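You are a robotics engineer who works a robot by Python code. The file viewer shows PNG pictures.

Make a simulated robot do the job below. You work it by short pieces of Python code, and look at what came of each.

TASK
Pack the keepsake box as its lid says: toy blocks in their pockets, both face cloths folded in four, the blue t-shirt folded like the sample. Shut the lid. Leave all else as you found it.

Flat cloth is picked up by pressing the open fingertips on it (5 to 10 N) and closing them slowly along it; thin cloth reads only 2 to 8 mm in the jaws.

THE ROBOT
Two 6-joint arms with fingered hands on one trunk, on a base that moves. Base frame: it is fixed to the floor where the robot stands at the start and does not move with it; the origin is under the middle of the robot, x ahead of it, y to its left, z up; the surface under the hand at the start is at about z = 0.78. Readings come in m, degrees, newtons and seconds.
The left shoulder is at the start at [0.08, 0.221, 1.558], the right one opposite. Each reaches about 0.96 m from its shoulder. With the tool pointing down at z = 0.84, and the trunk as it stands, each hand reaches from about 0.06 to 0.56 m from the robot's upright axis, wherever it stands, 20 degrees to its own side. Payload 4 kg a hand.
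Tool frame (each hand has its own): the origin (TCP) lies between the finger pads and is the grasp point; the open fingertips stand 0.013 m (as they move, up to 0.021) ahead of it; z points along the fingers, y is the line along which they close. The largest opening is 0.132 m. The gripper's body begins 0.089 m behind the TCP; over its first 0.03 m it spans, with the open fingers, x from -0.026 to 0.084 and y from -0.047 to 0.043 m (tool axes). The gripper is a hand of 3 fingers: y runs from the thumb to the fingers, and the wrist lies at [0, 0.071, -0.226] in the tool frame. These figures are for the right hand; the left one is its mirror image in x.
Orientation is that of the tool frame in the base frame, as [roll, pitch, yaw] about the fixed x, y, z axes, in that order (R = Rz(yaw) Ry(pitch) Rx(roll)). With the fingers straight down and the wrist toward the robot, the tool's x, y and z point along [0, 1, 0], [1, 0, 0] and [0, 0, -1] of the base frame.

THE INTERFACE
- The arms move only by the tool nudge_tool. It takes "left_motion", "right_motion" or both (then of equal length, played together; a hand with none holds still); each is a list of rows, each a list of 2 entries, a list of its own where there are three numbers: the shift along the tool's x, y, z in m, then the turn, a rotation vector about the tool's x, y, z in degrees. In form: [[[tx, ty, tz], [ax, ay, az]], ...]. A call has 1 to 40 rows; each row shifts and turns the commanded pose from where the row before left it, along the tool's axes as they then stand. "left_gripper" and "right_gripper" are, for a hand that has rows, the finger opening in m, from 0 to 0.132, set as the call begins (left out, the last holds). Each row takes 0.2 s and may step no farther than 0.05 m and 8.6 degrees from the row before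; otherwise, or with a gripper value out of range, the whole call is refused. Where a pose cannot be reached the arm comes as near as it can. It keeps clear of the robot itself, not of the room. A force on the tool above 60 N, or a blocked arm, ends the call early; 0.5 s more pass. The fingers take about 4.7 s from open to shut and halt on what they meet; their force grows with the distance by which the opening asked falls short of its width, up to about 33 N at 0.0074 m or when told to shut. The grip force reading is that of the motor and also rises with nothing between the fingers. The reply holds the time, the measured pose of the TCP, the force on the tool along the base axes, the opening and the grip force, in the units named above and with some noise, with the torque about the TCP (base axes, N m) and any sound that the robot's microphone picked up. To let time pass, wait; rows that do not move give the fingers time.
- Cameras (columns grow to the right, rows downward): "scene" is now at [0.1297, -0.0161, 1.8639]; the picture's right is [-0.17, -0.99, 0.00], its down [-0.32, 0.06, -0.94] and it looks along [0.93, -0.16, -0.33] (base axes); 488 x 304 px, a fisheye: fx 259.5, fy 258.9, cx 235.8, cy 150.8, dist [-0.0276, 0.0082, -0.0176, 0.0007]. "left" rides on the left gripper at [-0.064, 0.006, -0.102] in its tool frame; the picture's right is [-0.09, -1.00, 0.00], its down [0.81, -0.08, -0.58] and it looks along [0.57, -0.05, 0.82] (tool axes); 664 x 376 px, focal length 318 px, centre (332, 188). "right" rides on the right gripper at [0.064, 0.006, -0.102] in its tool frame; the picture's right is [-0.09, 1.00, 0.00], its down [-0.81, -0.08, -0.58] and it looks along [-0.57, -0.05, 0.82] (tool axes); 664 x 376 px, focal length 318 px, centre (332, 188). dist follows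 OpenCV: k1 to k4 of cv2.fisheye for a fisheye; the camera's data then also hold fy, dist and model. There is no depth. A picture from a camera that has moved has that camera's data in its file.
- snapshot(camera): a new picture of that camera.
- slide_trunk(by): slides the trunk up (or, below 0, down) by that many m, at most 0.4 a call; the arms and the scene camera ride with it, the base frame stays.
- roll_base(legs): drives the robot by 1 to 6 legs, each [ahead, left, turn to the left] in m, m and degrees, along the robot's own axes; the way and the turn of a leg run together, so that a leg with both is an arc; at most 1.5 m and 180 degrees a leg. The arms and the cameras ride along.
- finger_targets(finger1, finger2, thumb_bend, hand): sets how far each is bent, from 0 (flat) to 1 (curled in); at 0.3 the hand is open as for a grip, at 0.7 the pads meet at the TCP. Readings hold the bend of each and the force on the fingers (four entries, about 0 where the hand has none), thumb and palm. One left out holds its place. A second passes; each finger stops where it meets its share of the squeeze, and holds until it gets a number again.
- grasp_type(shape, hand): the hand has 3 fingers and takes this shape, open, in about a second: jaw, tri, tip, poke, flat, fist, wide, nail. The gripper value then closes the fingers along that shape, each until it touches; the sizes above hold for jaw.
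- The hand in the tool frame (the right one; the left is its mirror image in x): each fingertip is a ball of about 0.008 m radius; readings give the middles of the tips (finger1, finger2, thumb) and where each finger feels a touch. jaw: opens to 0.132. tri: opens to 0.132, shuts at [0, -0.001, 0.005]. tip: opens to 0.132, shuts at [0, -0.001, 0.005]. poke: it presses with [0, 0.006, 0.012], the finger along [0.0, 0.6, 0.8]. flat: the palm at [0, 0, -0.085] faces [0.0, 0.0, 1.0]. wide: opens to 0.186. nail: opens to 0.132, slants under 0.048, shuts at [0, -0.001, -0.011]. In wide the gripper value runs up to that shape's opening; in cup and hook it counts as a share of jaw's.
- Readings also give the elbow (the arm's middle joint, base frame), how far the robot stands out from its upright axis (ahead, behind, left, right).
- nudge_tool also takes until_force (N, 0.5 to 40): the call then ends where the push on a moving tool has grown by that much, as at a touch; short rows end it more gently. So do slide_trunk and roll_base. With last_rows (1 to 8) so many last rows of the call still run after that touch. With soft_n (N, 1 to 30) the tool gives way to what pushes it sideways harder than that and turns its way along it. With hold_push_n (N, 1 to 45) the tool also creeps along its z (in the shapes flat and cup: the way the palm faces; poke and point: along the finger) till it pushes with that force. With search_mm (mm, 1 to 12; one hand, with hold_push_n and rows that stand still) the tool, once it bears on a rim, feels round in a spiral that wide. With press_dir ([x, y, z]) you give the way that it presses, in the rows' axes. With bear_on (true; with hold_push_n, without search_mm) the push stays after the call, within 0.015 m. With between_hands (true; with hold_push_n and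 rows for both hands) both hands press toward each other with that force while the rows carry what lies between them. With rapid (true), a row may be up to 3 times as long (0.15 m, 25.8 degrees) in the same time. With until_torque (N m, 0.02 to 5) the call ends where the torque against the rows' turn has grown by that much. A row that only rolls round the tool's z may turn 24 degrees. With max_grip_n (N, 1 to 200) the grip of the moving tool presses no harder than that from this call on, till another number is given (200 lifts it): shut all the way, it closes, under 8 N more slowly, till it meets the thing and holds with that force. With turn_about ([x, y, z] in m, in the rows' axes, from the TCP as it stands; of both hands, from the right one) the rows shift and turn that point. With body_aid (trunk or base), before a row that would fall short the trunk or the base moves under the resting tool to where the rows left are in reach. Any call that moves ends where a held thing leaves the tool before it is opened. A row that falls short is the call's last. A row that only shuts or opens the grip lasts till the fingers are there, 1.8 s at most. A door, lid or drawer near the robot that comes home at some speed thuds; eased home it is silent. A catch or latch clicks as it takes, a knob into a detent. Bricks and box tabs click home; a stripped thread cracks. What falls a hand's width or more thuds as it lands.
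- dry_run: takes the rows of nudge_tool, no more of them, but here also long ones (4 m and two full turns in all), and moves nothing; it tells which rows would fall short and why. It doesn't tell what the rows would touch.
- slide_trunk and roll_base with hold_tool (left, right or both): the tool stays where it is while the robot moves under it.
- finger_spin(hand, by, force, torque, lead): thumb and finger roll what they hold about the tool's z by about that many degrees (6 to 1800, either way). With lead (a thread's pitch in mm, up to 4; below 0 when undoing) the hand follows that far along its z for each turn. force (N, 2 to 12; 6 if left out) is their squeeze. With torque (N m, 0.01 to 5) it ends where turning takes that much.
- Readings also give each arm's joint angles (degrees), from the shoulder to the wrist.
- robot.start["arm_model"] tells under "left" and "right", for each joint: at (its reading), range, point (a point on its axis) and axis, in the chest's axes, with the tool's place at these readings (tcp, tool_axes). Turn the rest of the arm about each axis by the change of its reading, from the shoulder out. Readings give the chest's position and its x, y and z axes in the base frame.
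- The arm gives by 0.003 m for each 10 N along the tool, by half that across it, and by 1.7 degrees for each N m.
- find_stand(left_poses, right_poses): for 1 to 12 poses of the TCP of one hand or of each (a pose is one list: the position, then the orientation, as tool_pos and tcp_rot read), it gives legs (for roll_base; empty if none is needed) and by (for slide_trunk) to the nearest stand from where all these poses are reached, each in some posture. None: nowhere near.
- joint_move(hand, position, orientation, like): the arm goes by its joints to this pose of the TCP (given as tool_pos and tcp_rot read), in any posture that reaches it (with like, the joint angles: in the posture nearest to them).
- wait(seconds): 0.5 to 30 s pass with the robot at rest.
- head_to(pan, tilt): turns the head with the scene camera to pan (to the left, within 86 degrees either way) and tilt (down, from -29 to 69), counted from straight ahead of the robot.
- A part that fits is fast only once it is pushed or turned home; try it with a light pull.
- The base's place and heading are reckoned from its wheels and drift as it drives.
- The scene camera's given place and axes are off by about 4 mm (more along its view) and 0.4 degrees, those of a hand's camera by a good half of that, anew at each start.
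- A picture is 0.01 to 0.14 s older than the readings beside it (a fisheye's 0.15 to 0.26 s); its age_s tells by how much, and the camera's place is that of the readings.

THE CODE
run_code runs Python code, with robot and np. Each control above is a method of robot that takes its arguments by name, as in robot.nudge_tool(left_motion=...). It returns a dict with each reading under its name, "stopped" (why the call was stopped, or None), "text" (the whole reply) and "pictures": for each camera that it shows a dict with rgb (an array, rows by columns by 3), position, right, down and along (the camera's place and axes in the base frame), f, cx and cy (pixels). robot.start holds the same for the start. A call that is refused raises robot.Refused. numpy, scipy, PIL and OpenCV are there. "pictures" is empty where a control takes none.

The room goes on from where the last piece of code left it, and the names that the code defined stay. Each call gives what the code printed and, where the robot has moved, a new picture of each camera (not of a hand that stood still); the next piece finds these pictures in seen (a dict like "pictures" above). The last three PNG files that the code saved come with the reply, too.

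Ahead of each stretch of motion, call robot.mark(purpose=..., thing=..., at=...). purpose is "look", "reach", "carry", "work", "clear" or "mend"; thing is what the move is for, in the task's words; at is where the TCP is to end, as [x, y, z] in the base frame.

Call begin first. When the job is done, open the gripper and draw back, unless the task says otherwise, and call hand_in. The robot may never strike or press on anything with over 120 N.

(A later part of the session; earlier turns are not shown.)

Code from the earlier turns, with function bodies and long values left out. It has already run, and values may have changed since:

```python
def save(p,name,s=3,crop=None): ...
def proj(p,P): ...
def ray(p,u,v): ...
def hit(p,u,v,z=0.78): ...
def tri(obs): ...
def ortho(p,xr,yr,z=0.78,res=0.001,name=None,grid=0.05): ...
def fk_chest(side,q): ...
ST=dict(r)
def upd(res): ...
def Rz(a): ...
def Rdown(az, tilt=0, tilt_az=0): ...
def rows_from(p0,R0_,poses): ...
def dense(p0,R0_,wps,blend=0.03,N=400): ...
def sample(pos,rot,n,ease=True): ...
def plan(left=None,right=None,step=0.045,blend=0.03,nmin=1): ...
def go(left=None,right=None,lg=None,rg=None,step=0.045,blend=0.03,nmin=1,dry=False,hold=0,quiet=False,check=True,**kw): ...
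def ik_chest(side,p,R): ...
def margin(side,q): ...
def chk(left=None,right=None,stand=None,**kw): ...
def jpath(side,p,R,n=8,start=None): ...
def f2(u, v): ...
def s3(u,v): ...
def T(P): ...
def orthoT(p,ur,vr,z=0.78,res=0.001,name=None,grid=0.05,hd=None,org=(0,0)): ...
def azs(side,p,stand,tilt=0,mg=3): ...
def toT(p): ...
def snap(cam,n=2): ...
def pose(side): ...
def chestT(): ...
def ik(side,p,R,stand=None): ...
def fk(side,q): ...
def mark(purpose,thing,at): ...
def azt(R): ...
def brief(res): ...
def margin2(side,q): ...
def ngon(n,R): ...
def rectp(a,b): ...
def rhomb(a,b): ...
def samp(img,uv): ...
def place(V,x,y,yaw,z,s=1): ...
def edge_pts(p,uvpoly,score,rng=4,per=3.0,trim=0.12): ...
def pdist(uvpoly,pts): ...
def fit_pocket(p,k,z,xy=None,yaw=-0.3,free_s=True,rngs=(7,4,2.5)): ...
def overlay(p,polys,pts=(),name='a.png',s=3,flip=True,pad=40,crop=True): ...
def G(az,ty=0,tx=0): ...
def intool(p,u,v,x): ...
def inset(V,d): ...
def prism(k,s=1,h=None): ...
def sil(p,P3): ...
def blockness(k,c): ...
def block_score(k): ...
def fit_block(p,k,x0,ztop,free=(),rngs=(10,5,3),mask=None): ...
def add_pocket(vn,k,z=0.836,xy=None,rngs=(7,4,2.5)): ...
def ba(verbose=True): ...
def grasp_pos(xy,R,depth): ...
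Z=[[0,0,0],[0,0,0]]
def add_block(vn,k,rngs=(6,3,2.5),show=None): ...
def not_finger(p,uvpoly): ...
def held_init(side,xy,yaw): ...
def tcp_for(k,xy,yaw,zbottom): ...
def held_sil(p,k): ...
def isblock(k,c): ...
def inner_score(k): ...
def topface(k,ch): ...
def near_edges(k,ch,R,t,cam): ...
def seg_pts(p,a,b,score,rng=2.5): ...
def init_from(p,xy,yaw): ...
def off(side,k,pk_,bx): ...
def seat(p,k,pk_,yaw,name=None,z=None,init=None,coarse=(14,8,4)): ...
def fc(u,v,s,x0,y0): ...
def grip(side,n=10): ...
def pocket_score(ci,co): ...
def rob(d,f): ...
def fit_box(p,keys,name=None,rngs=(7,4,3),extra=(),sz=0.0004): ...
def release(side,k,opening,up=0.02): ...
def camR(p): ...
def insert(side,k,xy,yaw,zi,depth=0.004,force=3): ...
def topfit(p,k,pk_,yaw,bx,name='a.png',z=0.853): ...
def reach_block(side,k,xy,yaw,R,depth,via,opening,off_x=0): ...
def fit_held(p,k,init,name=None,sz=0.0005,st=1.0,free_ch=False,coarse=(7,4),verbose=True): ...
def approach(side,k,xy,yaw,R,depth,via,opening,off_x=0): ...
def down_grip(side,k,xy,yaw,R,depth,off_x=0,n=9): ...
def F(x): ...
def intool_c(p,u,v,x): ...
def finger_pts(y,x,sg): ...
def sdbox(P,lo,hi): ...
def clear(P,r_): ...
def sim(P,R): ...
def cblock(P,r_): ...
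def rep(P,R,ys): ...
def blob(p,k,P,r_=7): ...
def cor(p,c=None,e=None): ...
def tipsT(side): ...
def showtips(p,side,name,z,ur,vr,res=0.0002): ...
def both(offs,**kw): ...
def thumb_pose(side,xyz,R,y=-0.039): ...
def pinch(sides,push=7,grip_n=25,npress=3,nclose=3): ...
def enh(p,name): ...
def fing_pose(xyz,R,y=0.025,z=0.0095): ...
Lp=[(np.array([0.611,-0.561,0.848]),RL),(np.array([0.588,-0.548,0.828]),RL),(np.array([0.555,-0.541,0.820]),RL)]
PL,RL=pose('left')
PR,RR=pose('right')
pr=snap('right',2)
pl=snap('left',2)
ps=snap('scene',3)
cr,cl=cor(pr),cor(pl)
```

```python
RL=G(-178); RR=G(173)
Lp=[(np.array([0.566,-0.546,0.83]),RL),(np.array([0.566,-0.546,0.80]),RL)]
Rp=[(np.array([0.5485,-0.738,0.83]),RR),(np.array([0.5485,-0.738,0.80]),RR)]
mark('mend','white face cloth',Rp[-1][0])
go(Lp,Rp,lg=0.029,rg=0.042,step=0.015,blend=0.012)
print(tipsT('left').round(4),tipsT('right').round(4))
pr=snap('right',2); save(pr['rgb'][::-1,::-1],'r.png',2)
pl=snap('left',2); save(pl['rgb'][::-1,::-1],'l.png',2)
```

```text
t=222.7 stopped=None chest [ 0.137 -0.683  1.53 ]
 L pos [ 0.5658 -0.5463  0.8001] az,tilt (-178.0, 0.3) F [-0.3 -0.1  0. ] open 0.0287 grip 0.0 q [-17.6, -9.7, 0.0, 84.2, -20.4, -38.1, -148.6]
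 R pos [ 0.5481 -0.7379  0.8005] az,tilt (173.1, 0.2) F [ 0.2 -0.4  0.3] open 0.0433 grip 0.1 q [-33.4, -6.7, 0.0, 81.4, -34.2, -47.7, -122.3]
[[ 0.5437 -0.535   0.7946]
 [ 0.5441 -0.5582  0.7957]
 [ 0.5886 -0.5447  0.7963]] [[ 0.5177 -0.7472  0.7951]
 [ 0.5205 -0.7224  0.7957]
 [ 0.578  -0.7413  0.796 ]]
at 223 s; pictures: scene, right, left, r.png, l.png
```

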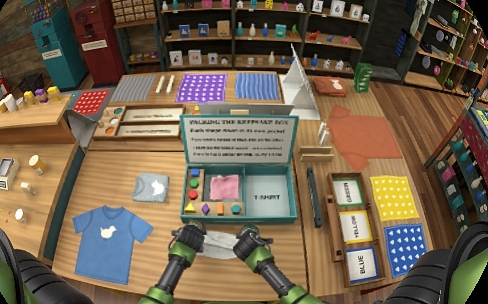

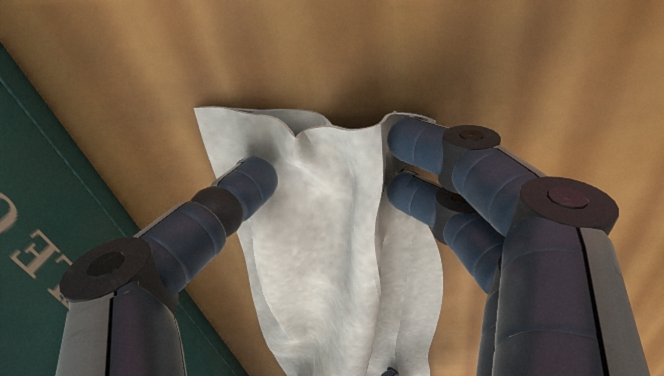

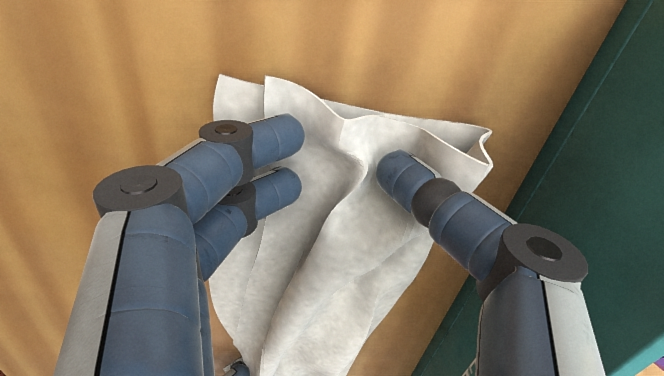

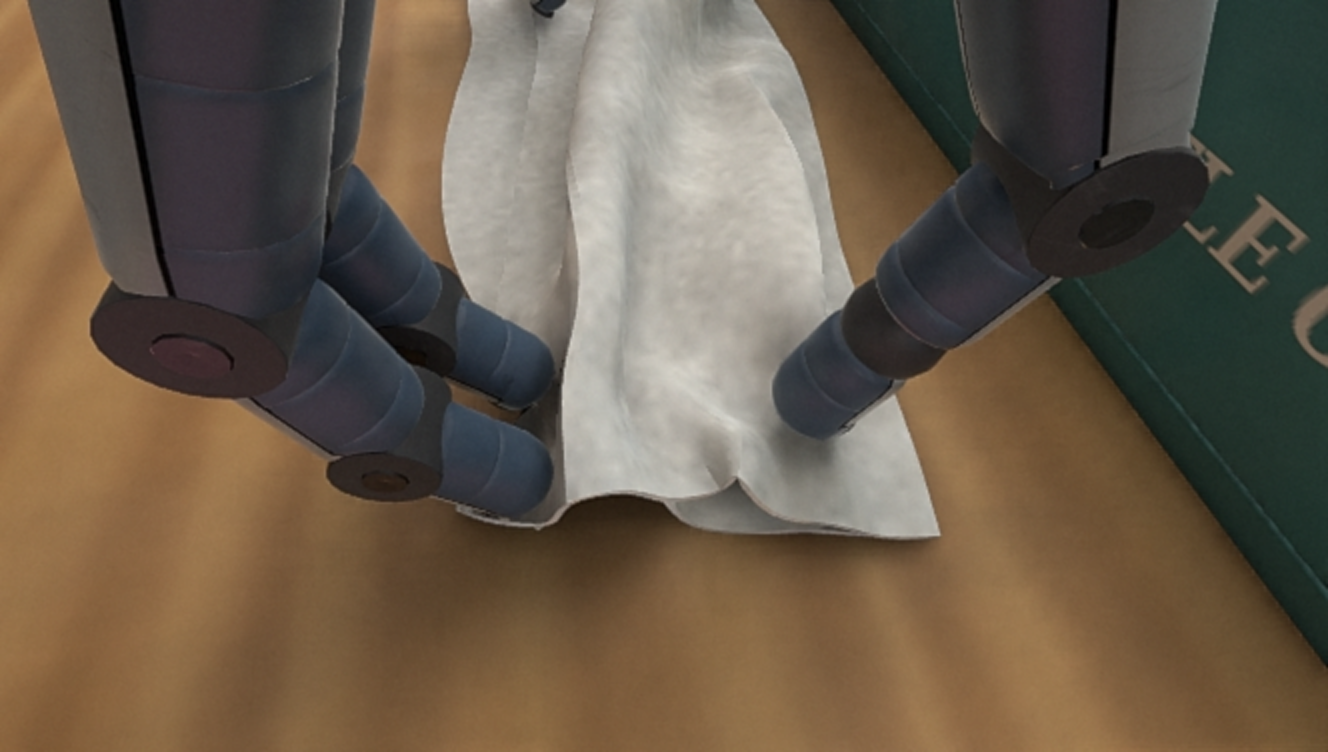

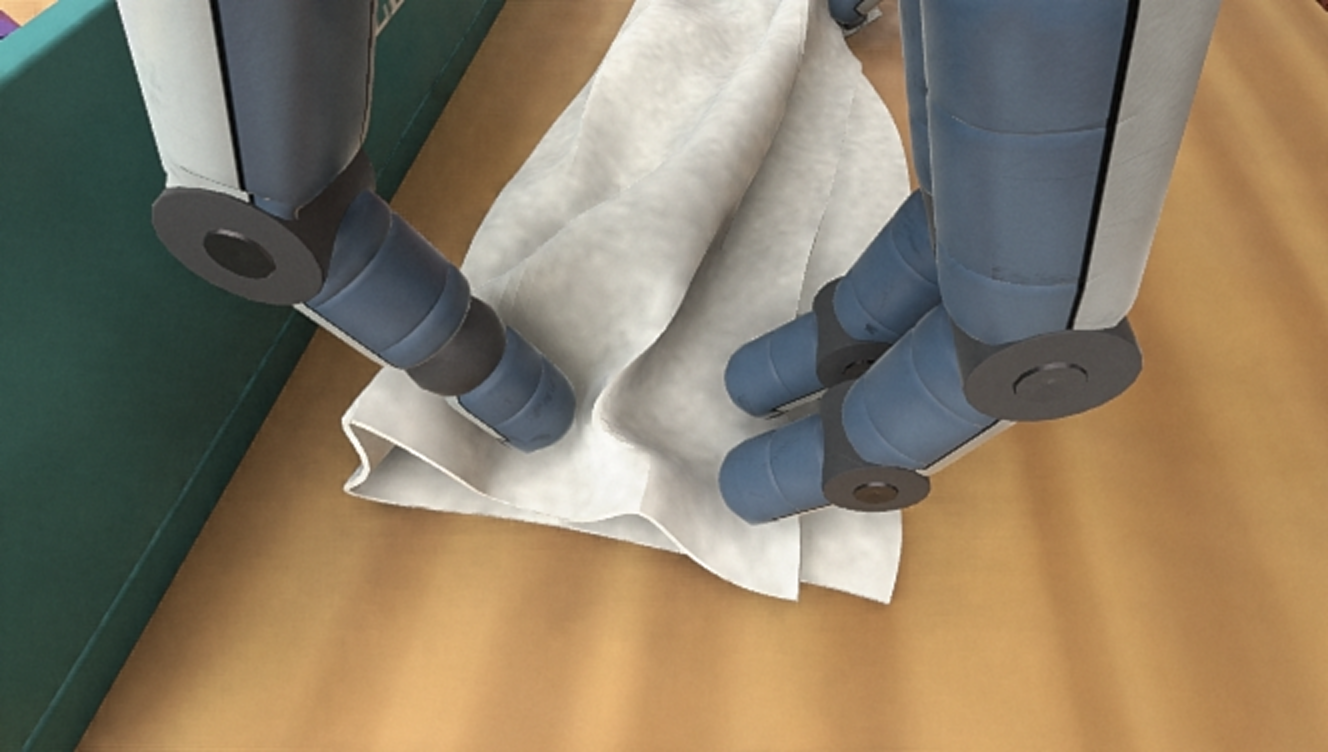

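```python
m=lambda n:dict(left_motion=[Z]*n,right_motion=[Z]*n)
brief(upd(robot.nudge_tool(**m(3),hold_push_n=4.5)))
brief(upd(robot.nudge_tool(**m(8),hold_push_n=4.5,left_gripper=0.055,right_gripper=0.085)))
print(tipsT('left').round(4),tipsT('right').round(4))
pr=snap('right',2); save(pr['rgb'][::-1,::-1],'r.png',2)
pl=snap('left',2); save(pl['rgb'][::-1,::-1],'l.png',2)
ps=snap('scene',3); ortho(cor(ps),(0.40,0.68),(-0.82,-0.42),0.785,0.0004,'o.png',0.02);
```

```text
t=223.9 stopped=None chest [ 0.136 -0.683  1.53 ]
 L pos [ 0.5656 -0.5459  0.7963] az,tilt (-178.0, 0.2) F [-0.  -0.9  2.8] open 0.0289 grip 0.1 q [-17.5, -9.5, 0.0, 83.3, -20.7, -37.4, -148.3]
 R pos [ 0.5485 -0.7378  0.7961] az,tilt (173.1, 0.2) F [ 0.  -0.5  1.4] open 0.0433 grip 0.1 q [-33.4, -6.3, 0.0, 80.2, -34.6, -47.0, -121.7]
t=227.5 stopped=None chest [ 0.136 -0.683  1.53 ]
 L pos [ 0.5666 -0.5462  0.7951] az,tilt (-178.0, 0.2) F [0.3 0.3 4.8] open 0.0215 grip 0.3 q [-17.5, -9.3, 0.0, 82.8, -20.9, -37.1, -148.1]
 R pos [ 0.5483 -0.7379  0.7952] az,tilt (173.2, 0.2) F [-0.4 -1.   4.4] open 0.0370 grip 0.7 q [-33.3, -6.2, 0.0, 79.9, -34.6, -46.9, -121.7]
[[ 0.5495 -0.5354  0.7914]
 [ 0.5512 -0.5594  0.791 ]
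 [ 0.5845 -0.5454  0.7927]] [[ 0.5249 -0.7473  0.7897]
 [ 0.5215 -0.7227  0.7902]
 [ 0.5761 -0.7407  0.791 ]]
at 227 s; pictures: scene, right, left, r.png, l.png, o.png
```

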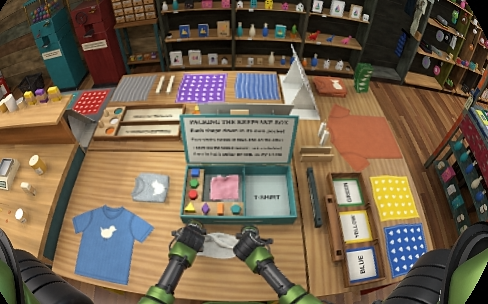

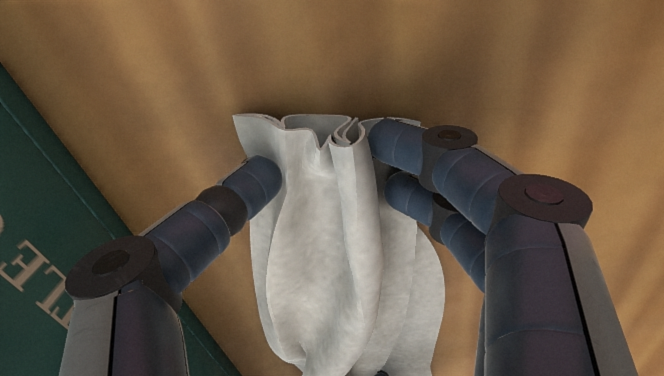

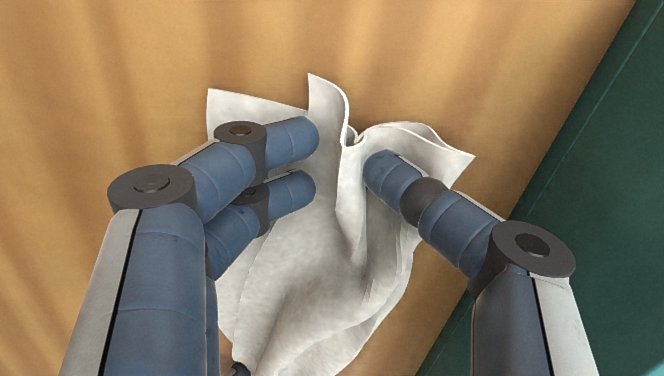

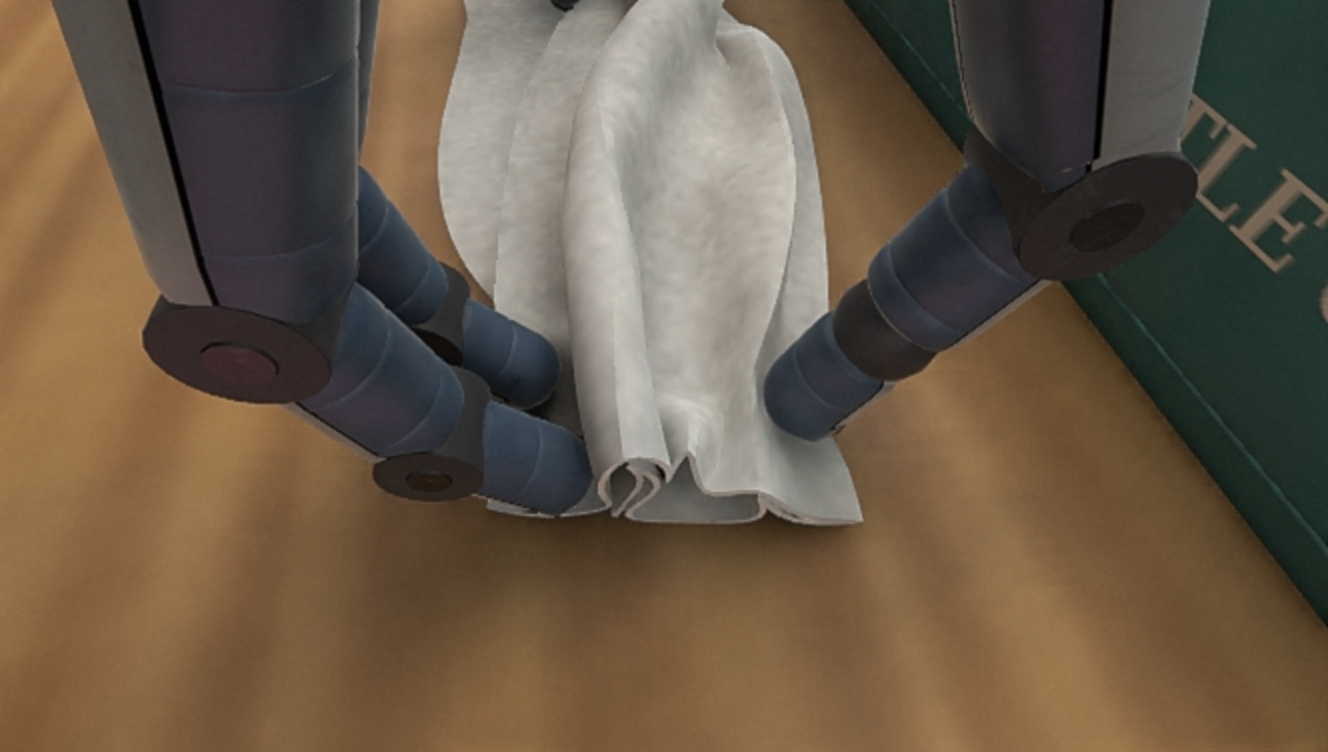

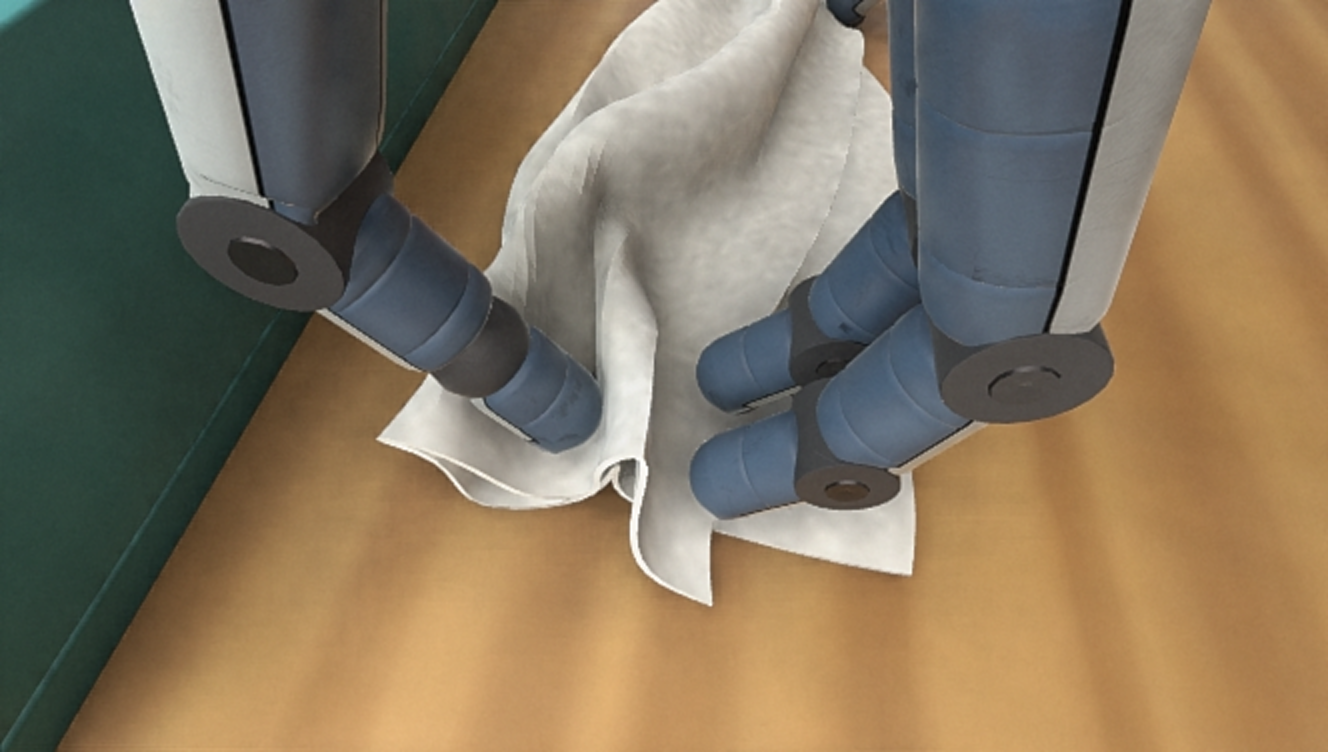

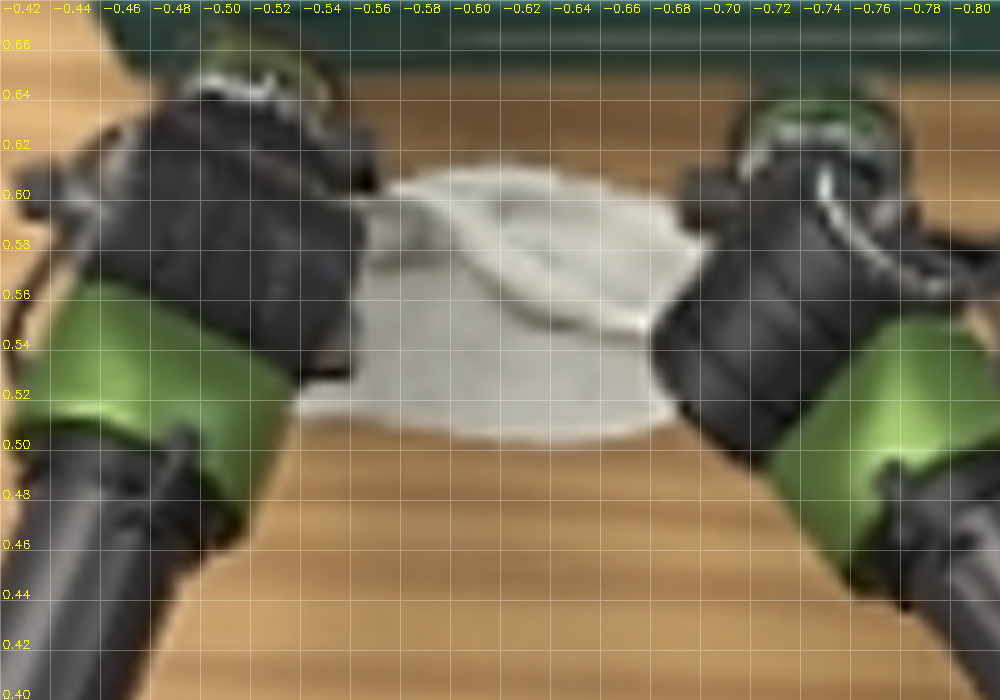

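```python
both([np.array([0,0,0.0004*k]) for k in range(1,9)]+[np.array([0,0,0.0032])]*2)
print(tipsT('left').round(4),tipsT('right').round(4),ST['left_bend'],ST['right_bend'])
pr=snap('right',2); save(pr['rgb'][::-1,::-1],'r.png',2)
pl=snap('left',2); save(pl['rgb'][::-1,::-1],'l.png',2)
```

```text
t=229.5 stopped=None chest [ 0.137 -0.683  1.53 ]
 L pos [ 0.5656 -0.546   0.7962] az,tilt (-178.0, 0.3) F [ 0.2 -0.2  0. ] open 0.0213 grip 0.1 q [-17.5, -9.5, 0.0, 83.3, -20.7, -37.4, -148.3]
 R pos [ 0.5483 -0.7377  0.7967] az,tilt (173.1, 0.2) F [ 0.9 -0.4 -0.1] open 0.0352 grip 0.4 q [-33.4, -6.4, 0.0, 80.5, -34.5, -47.1, -121.7]
[[ 0.5472 -0.5345  0.7913]
 [ 0.5492 -0.5585  0.7917]
 [ 0.5847 -0.5447  0.7924]] [[ 0.5258 -0.7473  0.7914]
 [ 0.5227 -0.722   0.7923]
 [ 0.5761 -0.7406  0.7925]] [0.64, 0.65, 0.64] [0.62, 0.58, 0.59]
at 230 s; pictures: scene, r.png, l.png
```

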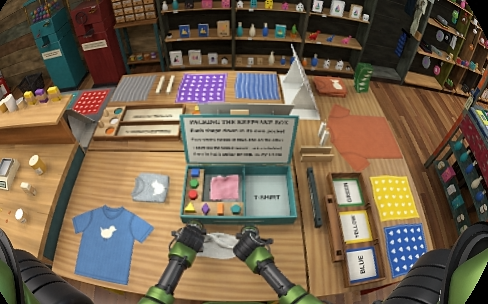

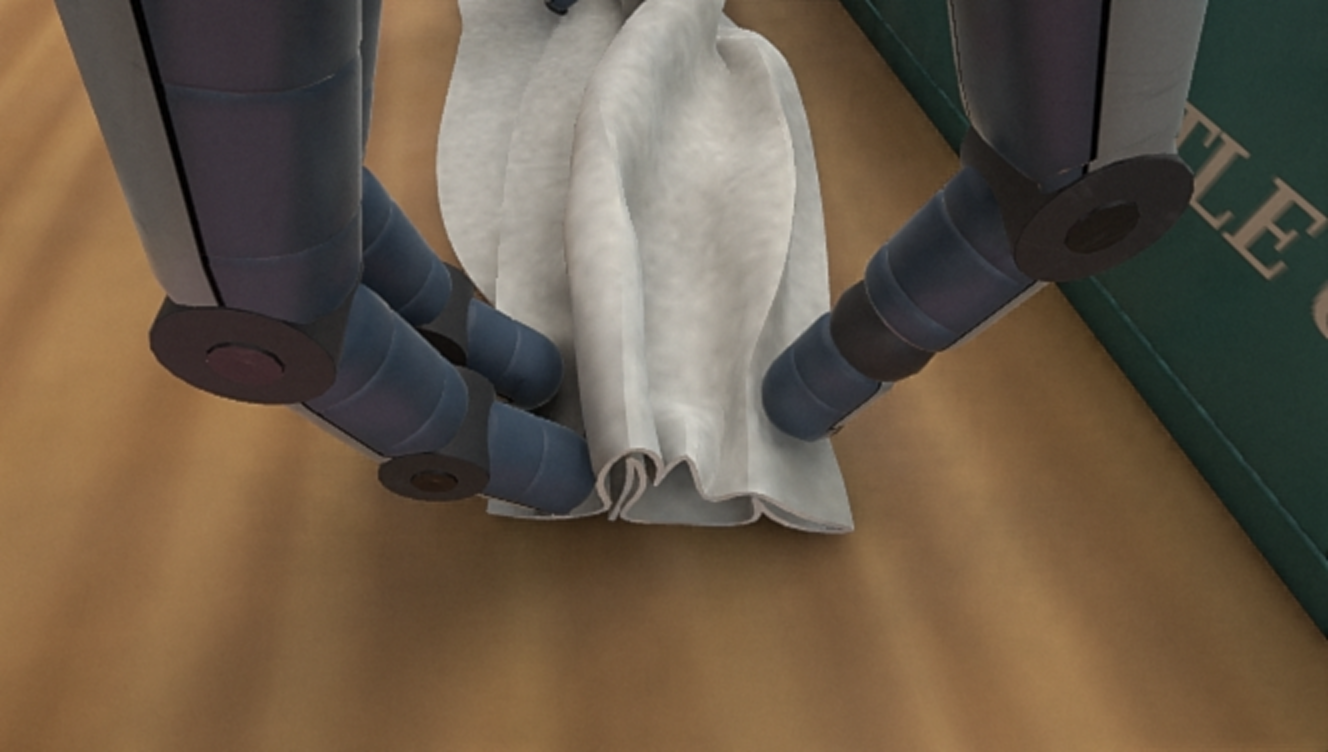

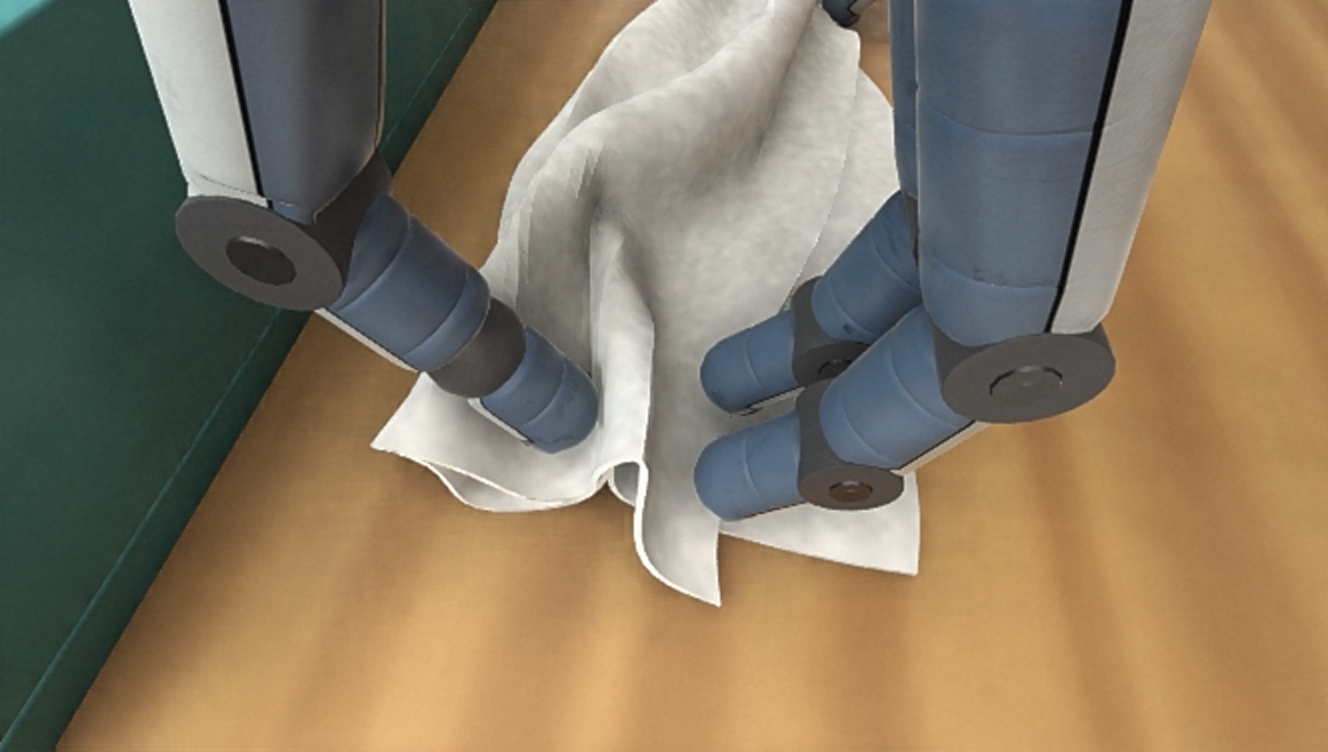

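```python
def stepopen(lg,rg,dz=0,n=1):
    kw={}
    for side,g in (('left',lg),('right',rg)):
        if g is None: continue
        P,R=pose(side); r=[[float(v) for v in R.inv().apply([0,0,dz])],[0,0,0]]
        kw[side+'_motion']=[r]+[Z]*(n-1); kw[side+'_gripper']=g
    res=upd(robot.nudge_tool(**kw)); brief(res); print(res['stopped']); print(tipsT('left').round(4).tolist(),tipsT('right').round(4).tolist(),ST['left_finger forces'],ST['right_finger forces']); return res
res=stepopen(0.029,0.043,dz=-0.0005)
print(res['text'])
pr=snap('right',2); save(pr['rgb'][::-1,::-1],'r.png',2)
pl=snap('left',2); save(pl['rgb'][::-1,::-1],'l.png',2)
```

```text
t=230.3 stopped=None chest [ 0.137 -0.683  1.53 ]
 L pos [ 0.5656 -0.5459  0.7962] az,tilt (-178.0, 0.2) F [0.4 0.4 0.9] open 0.0302 grip 0.1 q [-17.5, -9.5, 0.0, 83.3, -20.8, -37.4, -148.3]
 R pos [ 0.5482 -0.7378  0.7967] az,tilt (173.1, 0.2) F [ 0.7 -0.5  0.1] open 0.0426 grip 0.1 q [-33.4, -6.4, 0.0, 80.4, -34.6, -47.1, -121.7]
None
[[0.5422, -0.5342, 0.7921], [0.5438, -0.5586, 0.7918], [0.5903, -0.5448, 0.7925]] [[0.5181, -0.7466, 0.7924], [0.5206, -0.7219, 0.7924], [0.5786, -0.7414, 0.7926]] [0.0, 0.1, 0.0, 0.1, 0.0, 0.0] [0.0, 0.0, 0.0, 0.0, 0.1, 0.0]
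time: 230.3
left_tool_pos: [0.7096, -0.3382, 0.7962]
left_tcp_rot: [179.9, 0.2, -69.5]
left_wrist_force: [0.3, 0.5, 0.9]
left_wrist_torque: [-0.06, 0.0, -0.01]
left_opening: 0.0302
left_grip_force: 0.1
left_shape: jaw
left_bend: [0.62, 0.61, 0.61]
left_finger forces: [0.0, 0.1, 0.0, 0.1, 0.0, 0.0]
left_fingertips: [[-0.0125, 0.023, 0.0042], [0.012, 0.0222, 0.0044], [-0.0002, -0.0247, 0.0037]]
left_joint angles: [-17.5, -9.5, 0.0, 83.3, -20.8, -37.4, -148.3]
left_elbow: [0.325, -0.37, 1.154]
right_tool_pos: [0.754, -0.5257, 0.7967]
right_tcp_rot: [179.8, 0.0, -78.4]
right_wrist_force: [0.8, -0.3, 0.1]
right_wrist_torque: [0.06, 0.11, 0.01]
right_opening: 0.0426
right_grip_force: 0.1
right_shape: jaw
right_bend: [0.57, 0.57, 0.57]
right_finger forces: [0.0, 0.0, 0.0, 0.0, 0.1, 0.0]
right_fingertips: [[0.0124, 0.0288, 0.0044], [-0.0124, 0.0293, 0.0044], [-0.0001, -0.0306, 0.004]]
right_joint angles: [-33.4, -6.4, 0.0, 80.4, -34.6, -47.1, -121.7]
right_elbow: [0.489, -0.791, 1.154]
left joints allow a turn about the tool's z of: [10.0, -340.0]
right joints allow a turn about the tool's z of: [320.0, -30.0]
trunk travel left (down, up): [-0.783, 0.057]
robot x, y, heading: [0.3448, -0.6074, 19.0]
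stands out: [0.5, 0.29, 0.31, 0.32]
chest position: [0.3463, -0.6039, 1.5303]
chest axes: [[0.9475, 0.3198, -0.0012], [-0.3198, 0.9475, -0.0001], [0.0011, 0.0005, 1.0]]
head pan, tilt: [0.0, 51.9]
at 230 s; pictures: scene, right, left, r.png, l.png
```

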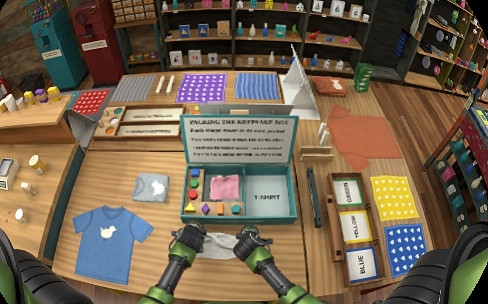

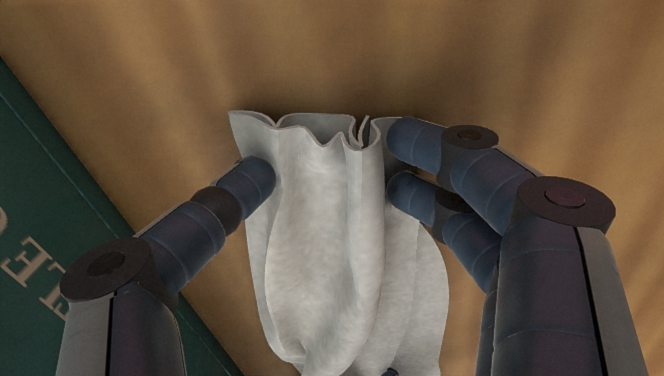

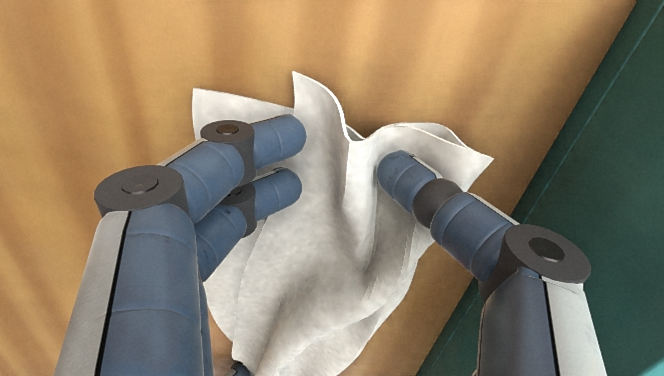

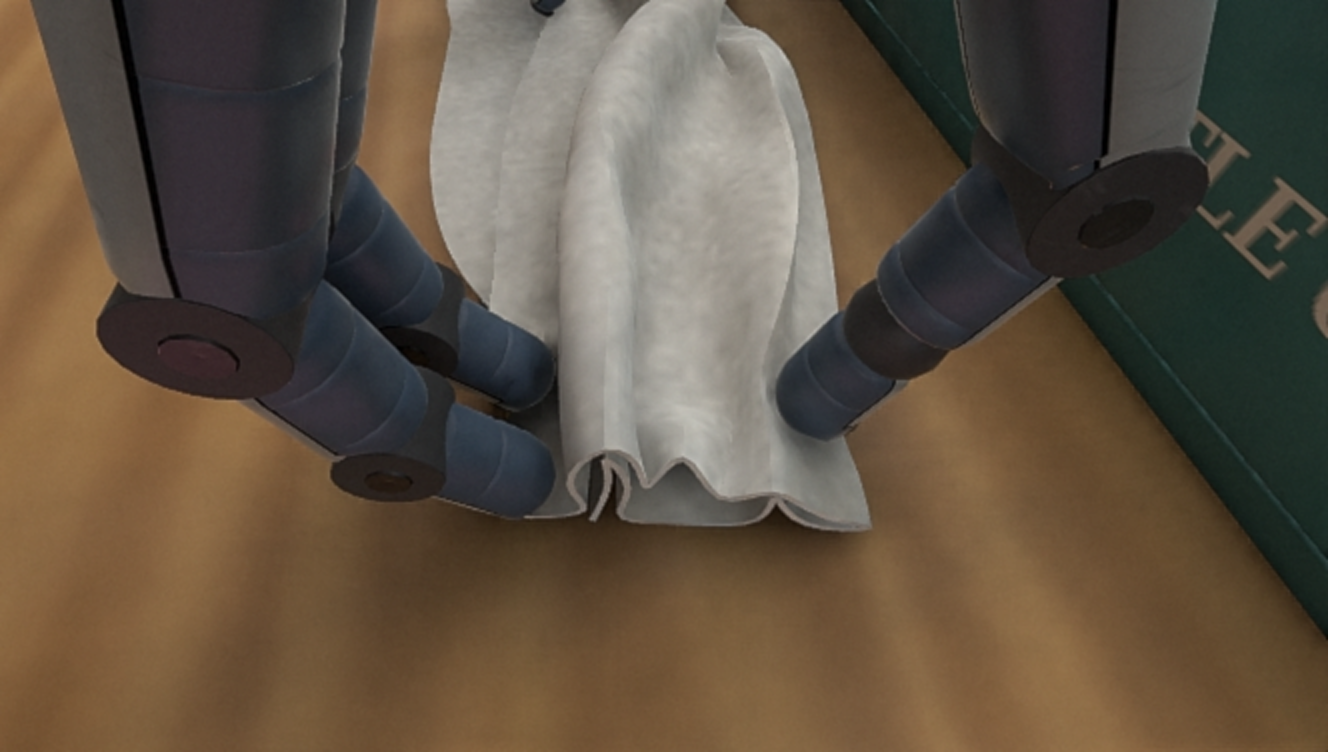

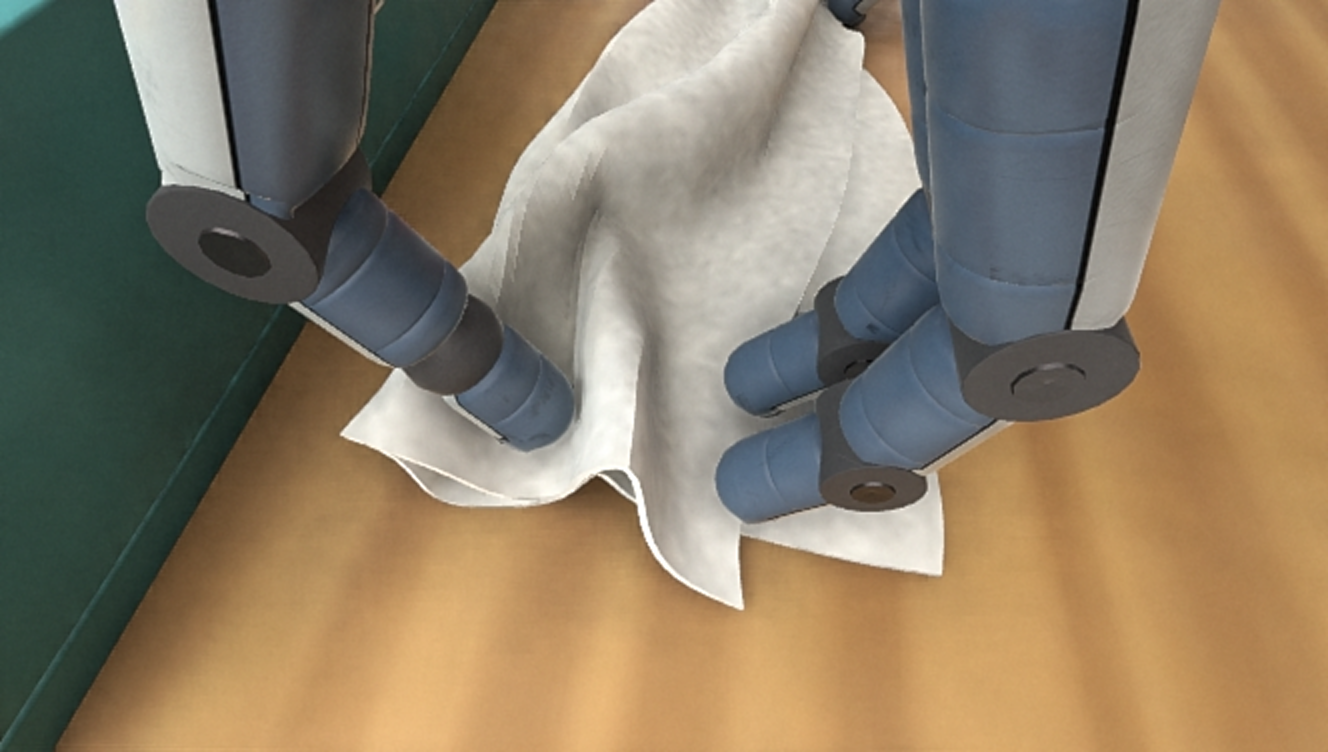

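```python
for lg,rg in [(0.037,0.052),(0.045,0.061),(0.053,0.070),(0.060,0.079)]:
    res=stepopen(lg,rg)
pr=snap('right',2); save(pr['rgb'][::-1,::-1],'r.png',2)
pl=snap('left',2); save(pl['rgb'][::-1,::-1],'l.png',2)
ps=snap('scene',3); ortho(cor(ps),(0.40,0.68),(-0.82,-0.42),0.785,0.0004,'o.png',0.02);
```

```text
t=231.4 stopped=None chest [ 0.137 -0.682  1.53 ]
 L pos [ 0.5652 -0.5459  0.7956] az,tilt (-178.0, 0.3) F [-0.5 -0.  -0.4] open 0.0317 grip 5.4 q [-17.5, -9.5, 0.0, 83.3, -20.8, -37.3, -148.3]
 R pos [ 0.5483 -0.7377  0.7966] az,tilt (173.1, 0.2) F [ 0.7 -0.4  0. ] open 0.0521 grip 0.0 q [-33.4, -6.4, 0.0, 80.4, -34.5, -47.1, -121.7]
None
[[0.5429, -0.5349, 0.7912], [0.5452, -0.5584, 0.7922], [0.5837, -0.5455, 0.794]] [[0.5127, -0.7456, 0.7919], [0.5153, -0.7217, 0.7914], [0.5836, -0.7421, 0.7929]] [0.0, 0.1, 0.1, 0.0, 0.0, 0.0] [0.0, 0.0, 0.0, 0.1, 0.0, 0.1]
t=232.8 stopped=None chest [ 0.137 -0.683  1.53 ]
 L pos [ 0.5656 -0.546   0.7961] az,tilt (-178.0, 0.3) F [ 0.1 -0.   1. ] open 0.0465 grip 0.0 q [-17.5, -9.5, 0.0, 83.3, -20.7, -37.4, -148.3]
 R pos [ 0.5482 -0.7378  0.7966] az,tilt (173.1, 0.2) F [ 0.7 -0.9 -0.4] open 0.0608 grip 0.1 q [-33.4, -6.4, 0.0, 80.4, -34.6, -47.1, -121.7]
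None
[[0.5351, -0.5349, 0.7913], [0.534, -0.5593, 0.7909], [0.5975, -0.545, 0.7924]] [[0.5094, -0.7459, 0.7922], [0.5114, -0.7212, 0.7923], [0.5877, -0.7421, 0.7932]] [0.1, 0.0, 0.0, 0.1, 0.0, 0.0] [0.0, 0.0, 0.0, 0.0, 0.1, 0.0]
t=233.4 stopped=None chest [ 0.137 -0.683  1.53 ]
 L pos [ 0.5656 -0.546   0.796 ] az,tilt (-178.0, 0.3) F [0.2 0.2 0.7] open 0.0530 grip 0.1 q [-17.5, -9.5, 0.0, 83.3, -20.7, -37.4, -148.4]
 R pos [ 0.5484 -0.7377  0.7966] az,tilt (173.1, 0.2) F [ 0.5 -0.7 -0.1] open 0.0693 grip 0.0 q [-33.4, -6.4, 0.0, 80.4, -34.6, -47.1, -121.7]
None
[[0.5315, -0.5349, 0.791], [0.5293, -0.5592, 0.7913], [0.6006, -0.5452, 0.7923]] [[0.5047, -0.7447, 0.7921], [0.5073, -0.721, 0.7917], [0.5924, -0.7429, 0.7922]] [0.1, 0.0, 0.0, 0.1, 0.1, 0.1] [0.0, 0.0, 0.0, 0.1, 0.1, 0.0]
t=234.2 stopped=None chest [ 0.137 -0.683  1.53 ]
 L pos [ 0.5653 -0.5459  0.7958] az,tilt (-178.0, 0.2) F [-0.5  0.2  0.5] open 0.0617 grip 0.1 q [-17.5, -9.5, 0.0, 83.3, -20.8, -37.3, -148.2]
 R pos [ 0.5482 -0.7378  0.7967] az,tilt (173.1, 0.2) F [ 0.7 -0.7 -0.1] open 0.0785 grip 0.0 q [-33.4, -6.4, 0.0, 80.4, -34.6, -47.1, -121.7]
None
[[0.5284, -0.5345, 0.7903], [0.5259, -0.5587, 0.7908], [0.6059, -0.5442, 0.7913]] [[0.4999, -0.7444, 0.7918], [0.5027, -0.7199, 0.7915], [0.5968, -0.7438, 0.7924]] [0.0, 0.0, 0.0, 0.0, 0.0, 0.0] [0.0, 0.0, 0.1, 0.0, 0.0, 0.1]
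at 234 s; pictures: scene, right, left, r.png, l.png, o.png
```

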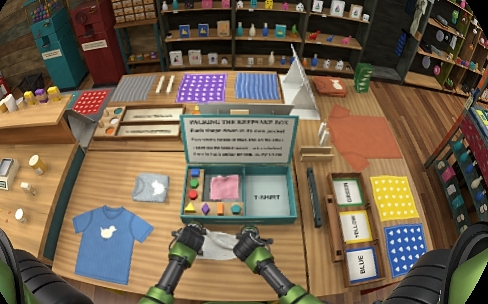

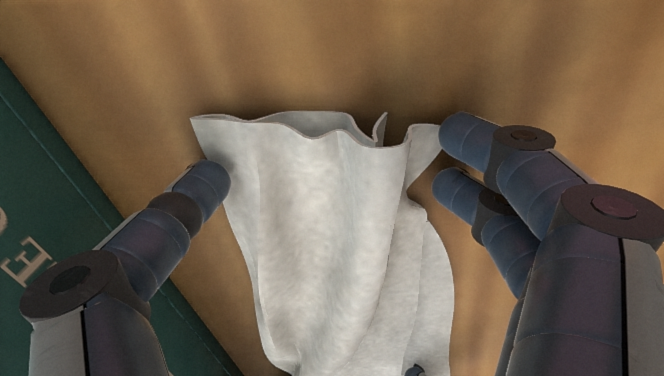

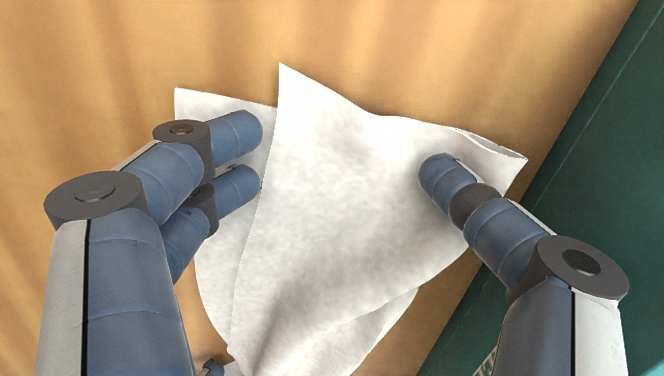

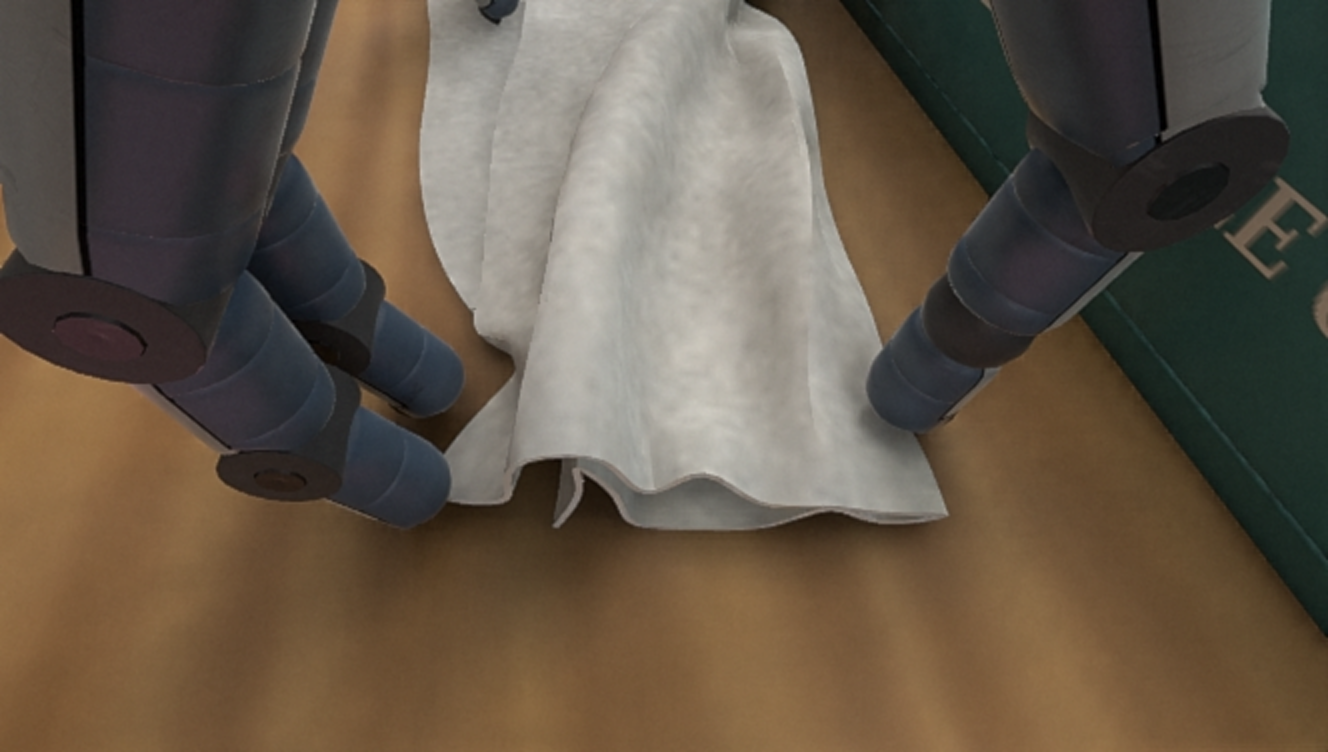

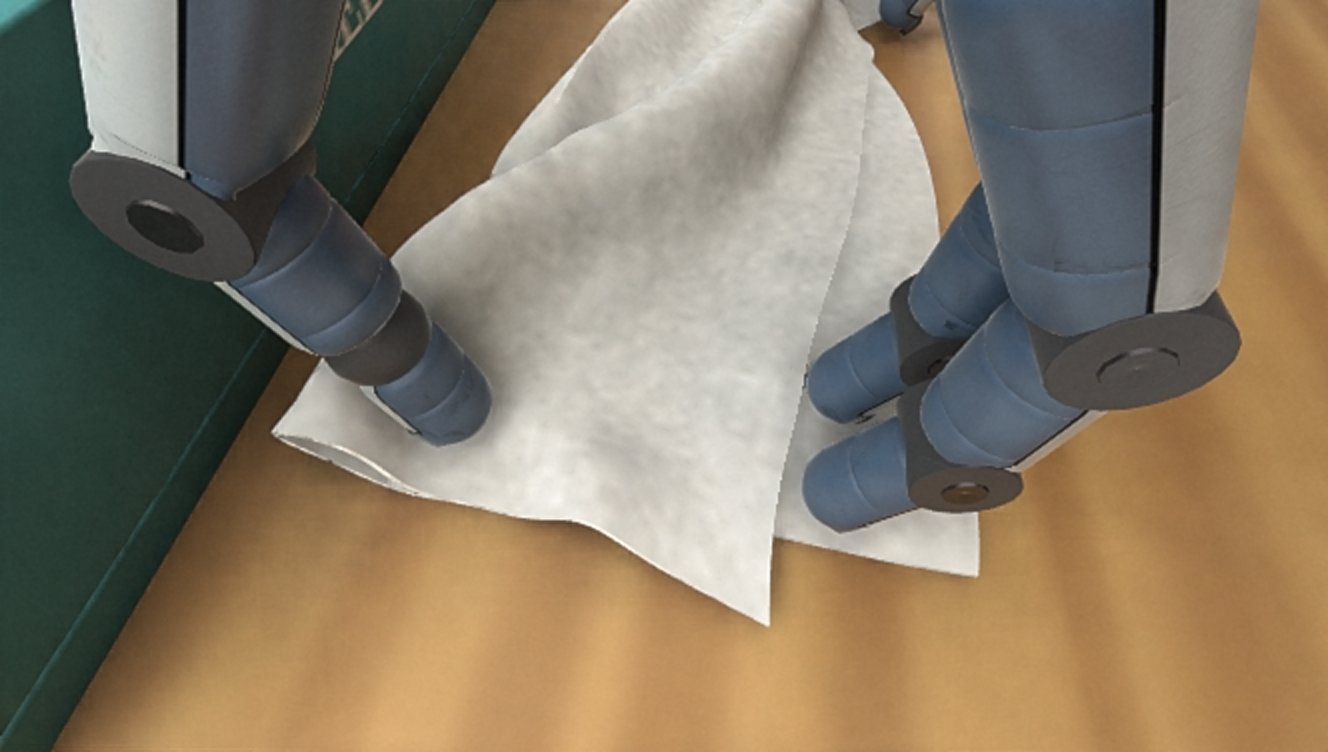

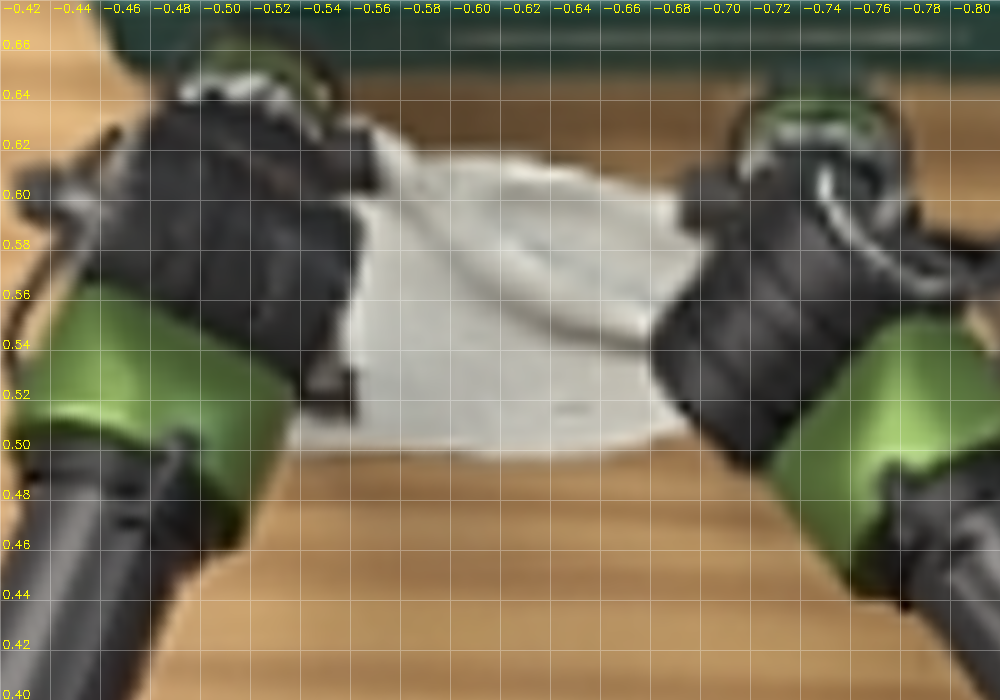

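```python
cr,cl=cor(pr),cor(pl)
for n,(u,v,z) in dict(top=(770,625,0.786),top_hi=(770,625,0.795),low=(979,576,0.784),cross=(775,538,0.784),fold=(272,433,0.79),arch=(580,520,0.795)).items(): print(n,hit(cl,*f2(u,v),z).round(4))
for n,(u,v,z) in dict(top=(448,480,0.785),low=(555,527,0.785),fold=(948,516,0.786),cross=(474,310,0.785)).items(): print(n,hit(cr,*f2(u,v),z).round(4))
ortho(cr,(0.47,0.65),(-0.80,-0.49),0.786,0.0003,'o.png',0.02);
ortho(cl,(0.47,0.65),(-0.80,-0.49),0.786,0.0003,'o2.png',0.02);
```

```text
top [ 0.5387 -0.5095  0.786 ]
top_hi [ 0.5399 -0.5071  0.795 ]
low [ 0.5013 -0.5234  0.784 ]
cross [ 0.5381 -0.5258  0.784 ]
fold [ 0.6375 -0.5319  0.79  ]
arch [ 0.5729 -0.5203  0.795 ]
top [ 0.5056 -0.7409  0.785 ]
low [ 0.5247 -0.7546  0.785 ]
fold [ 0.5956 -0.7678  0.786 ]
cross [ 0.5122 -0.6982  0.785 ]
at 234 s; pictures: o.png, o2.png
```

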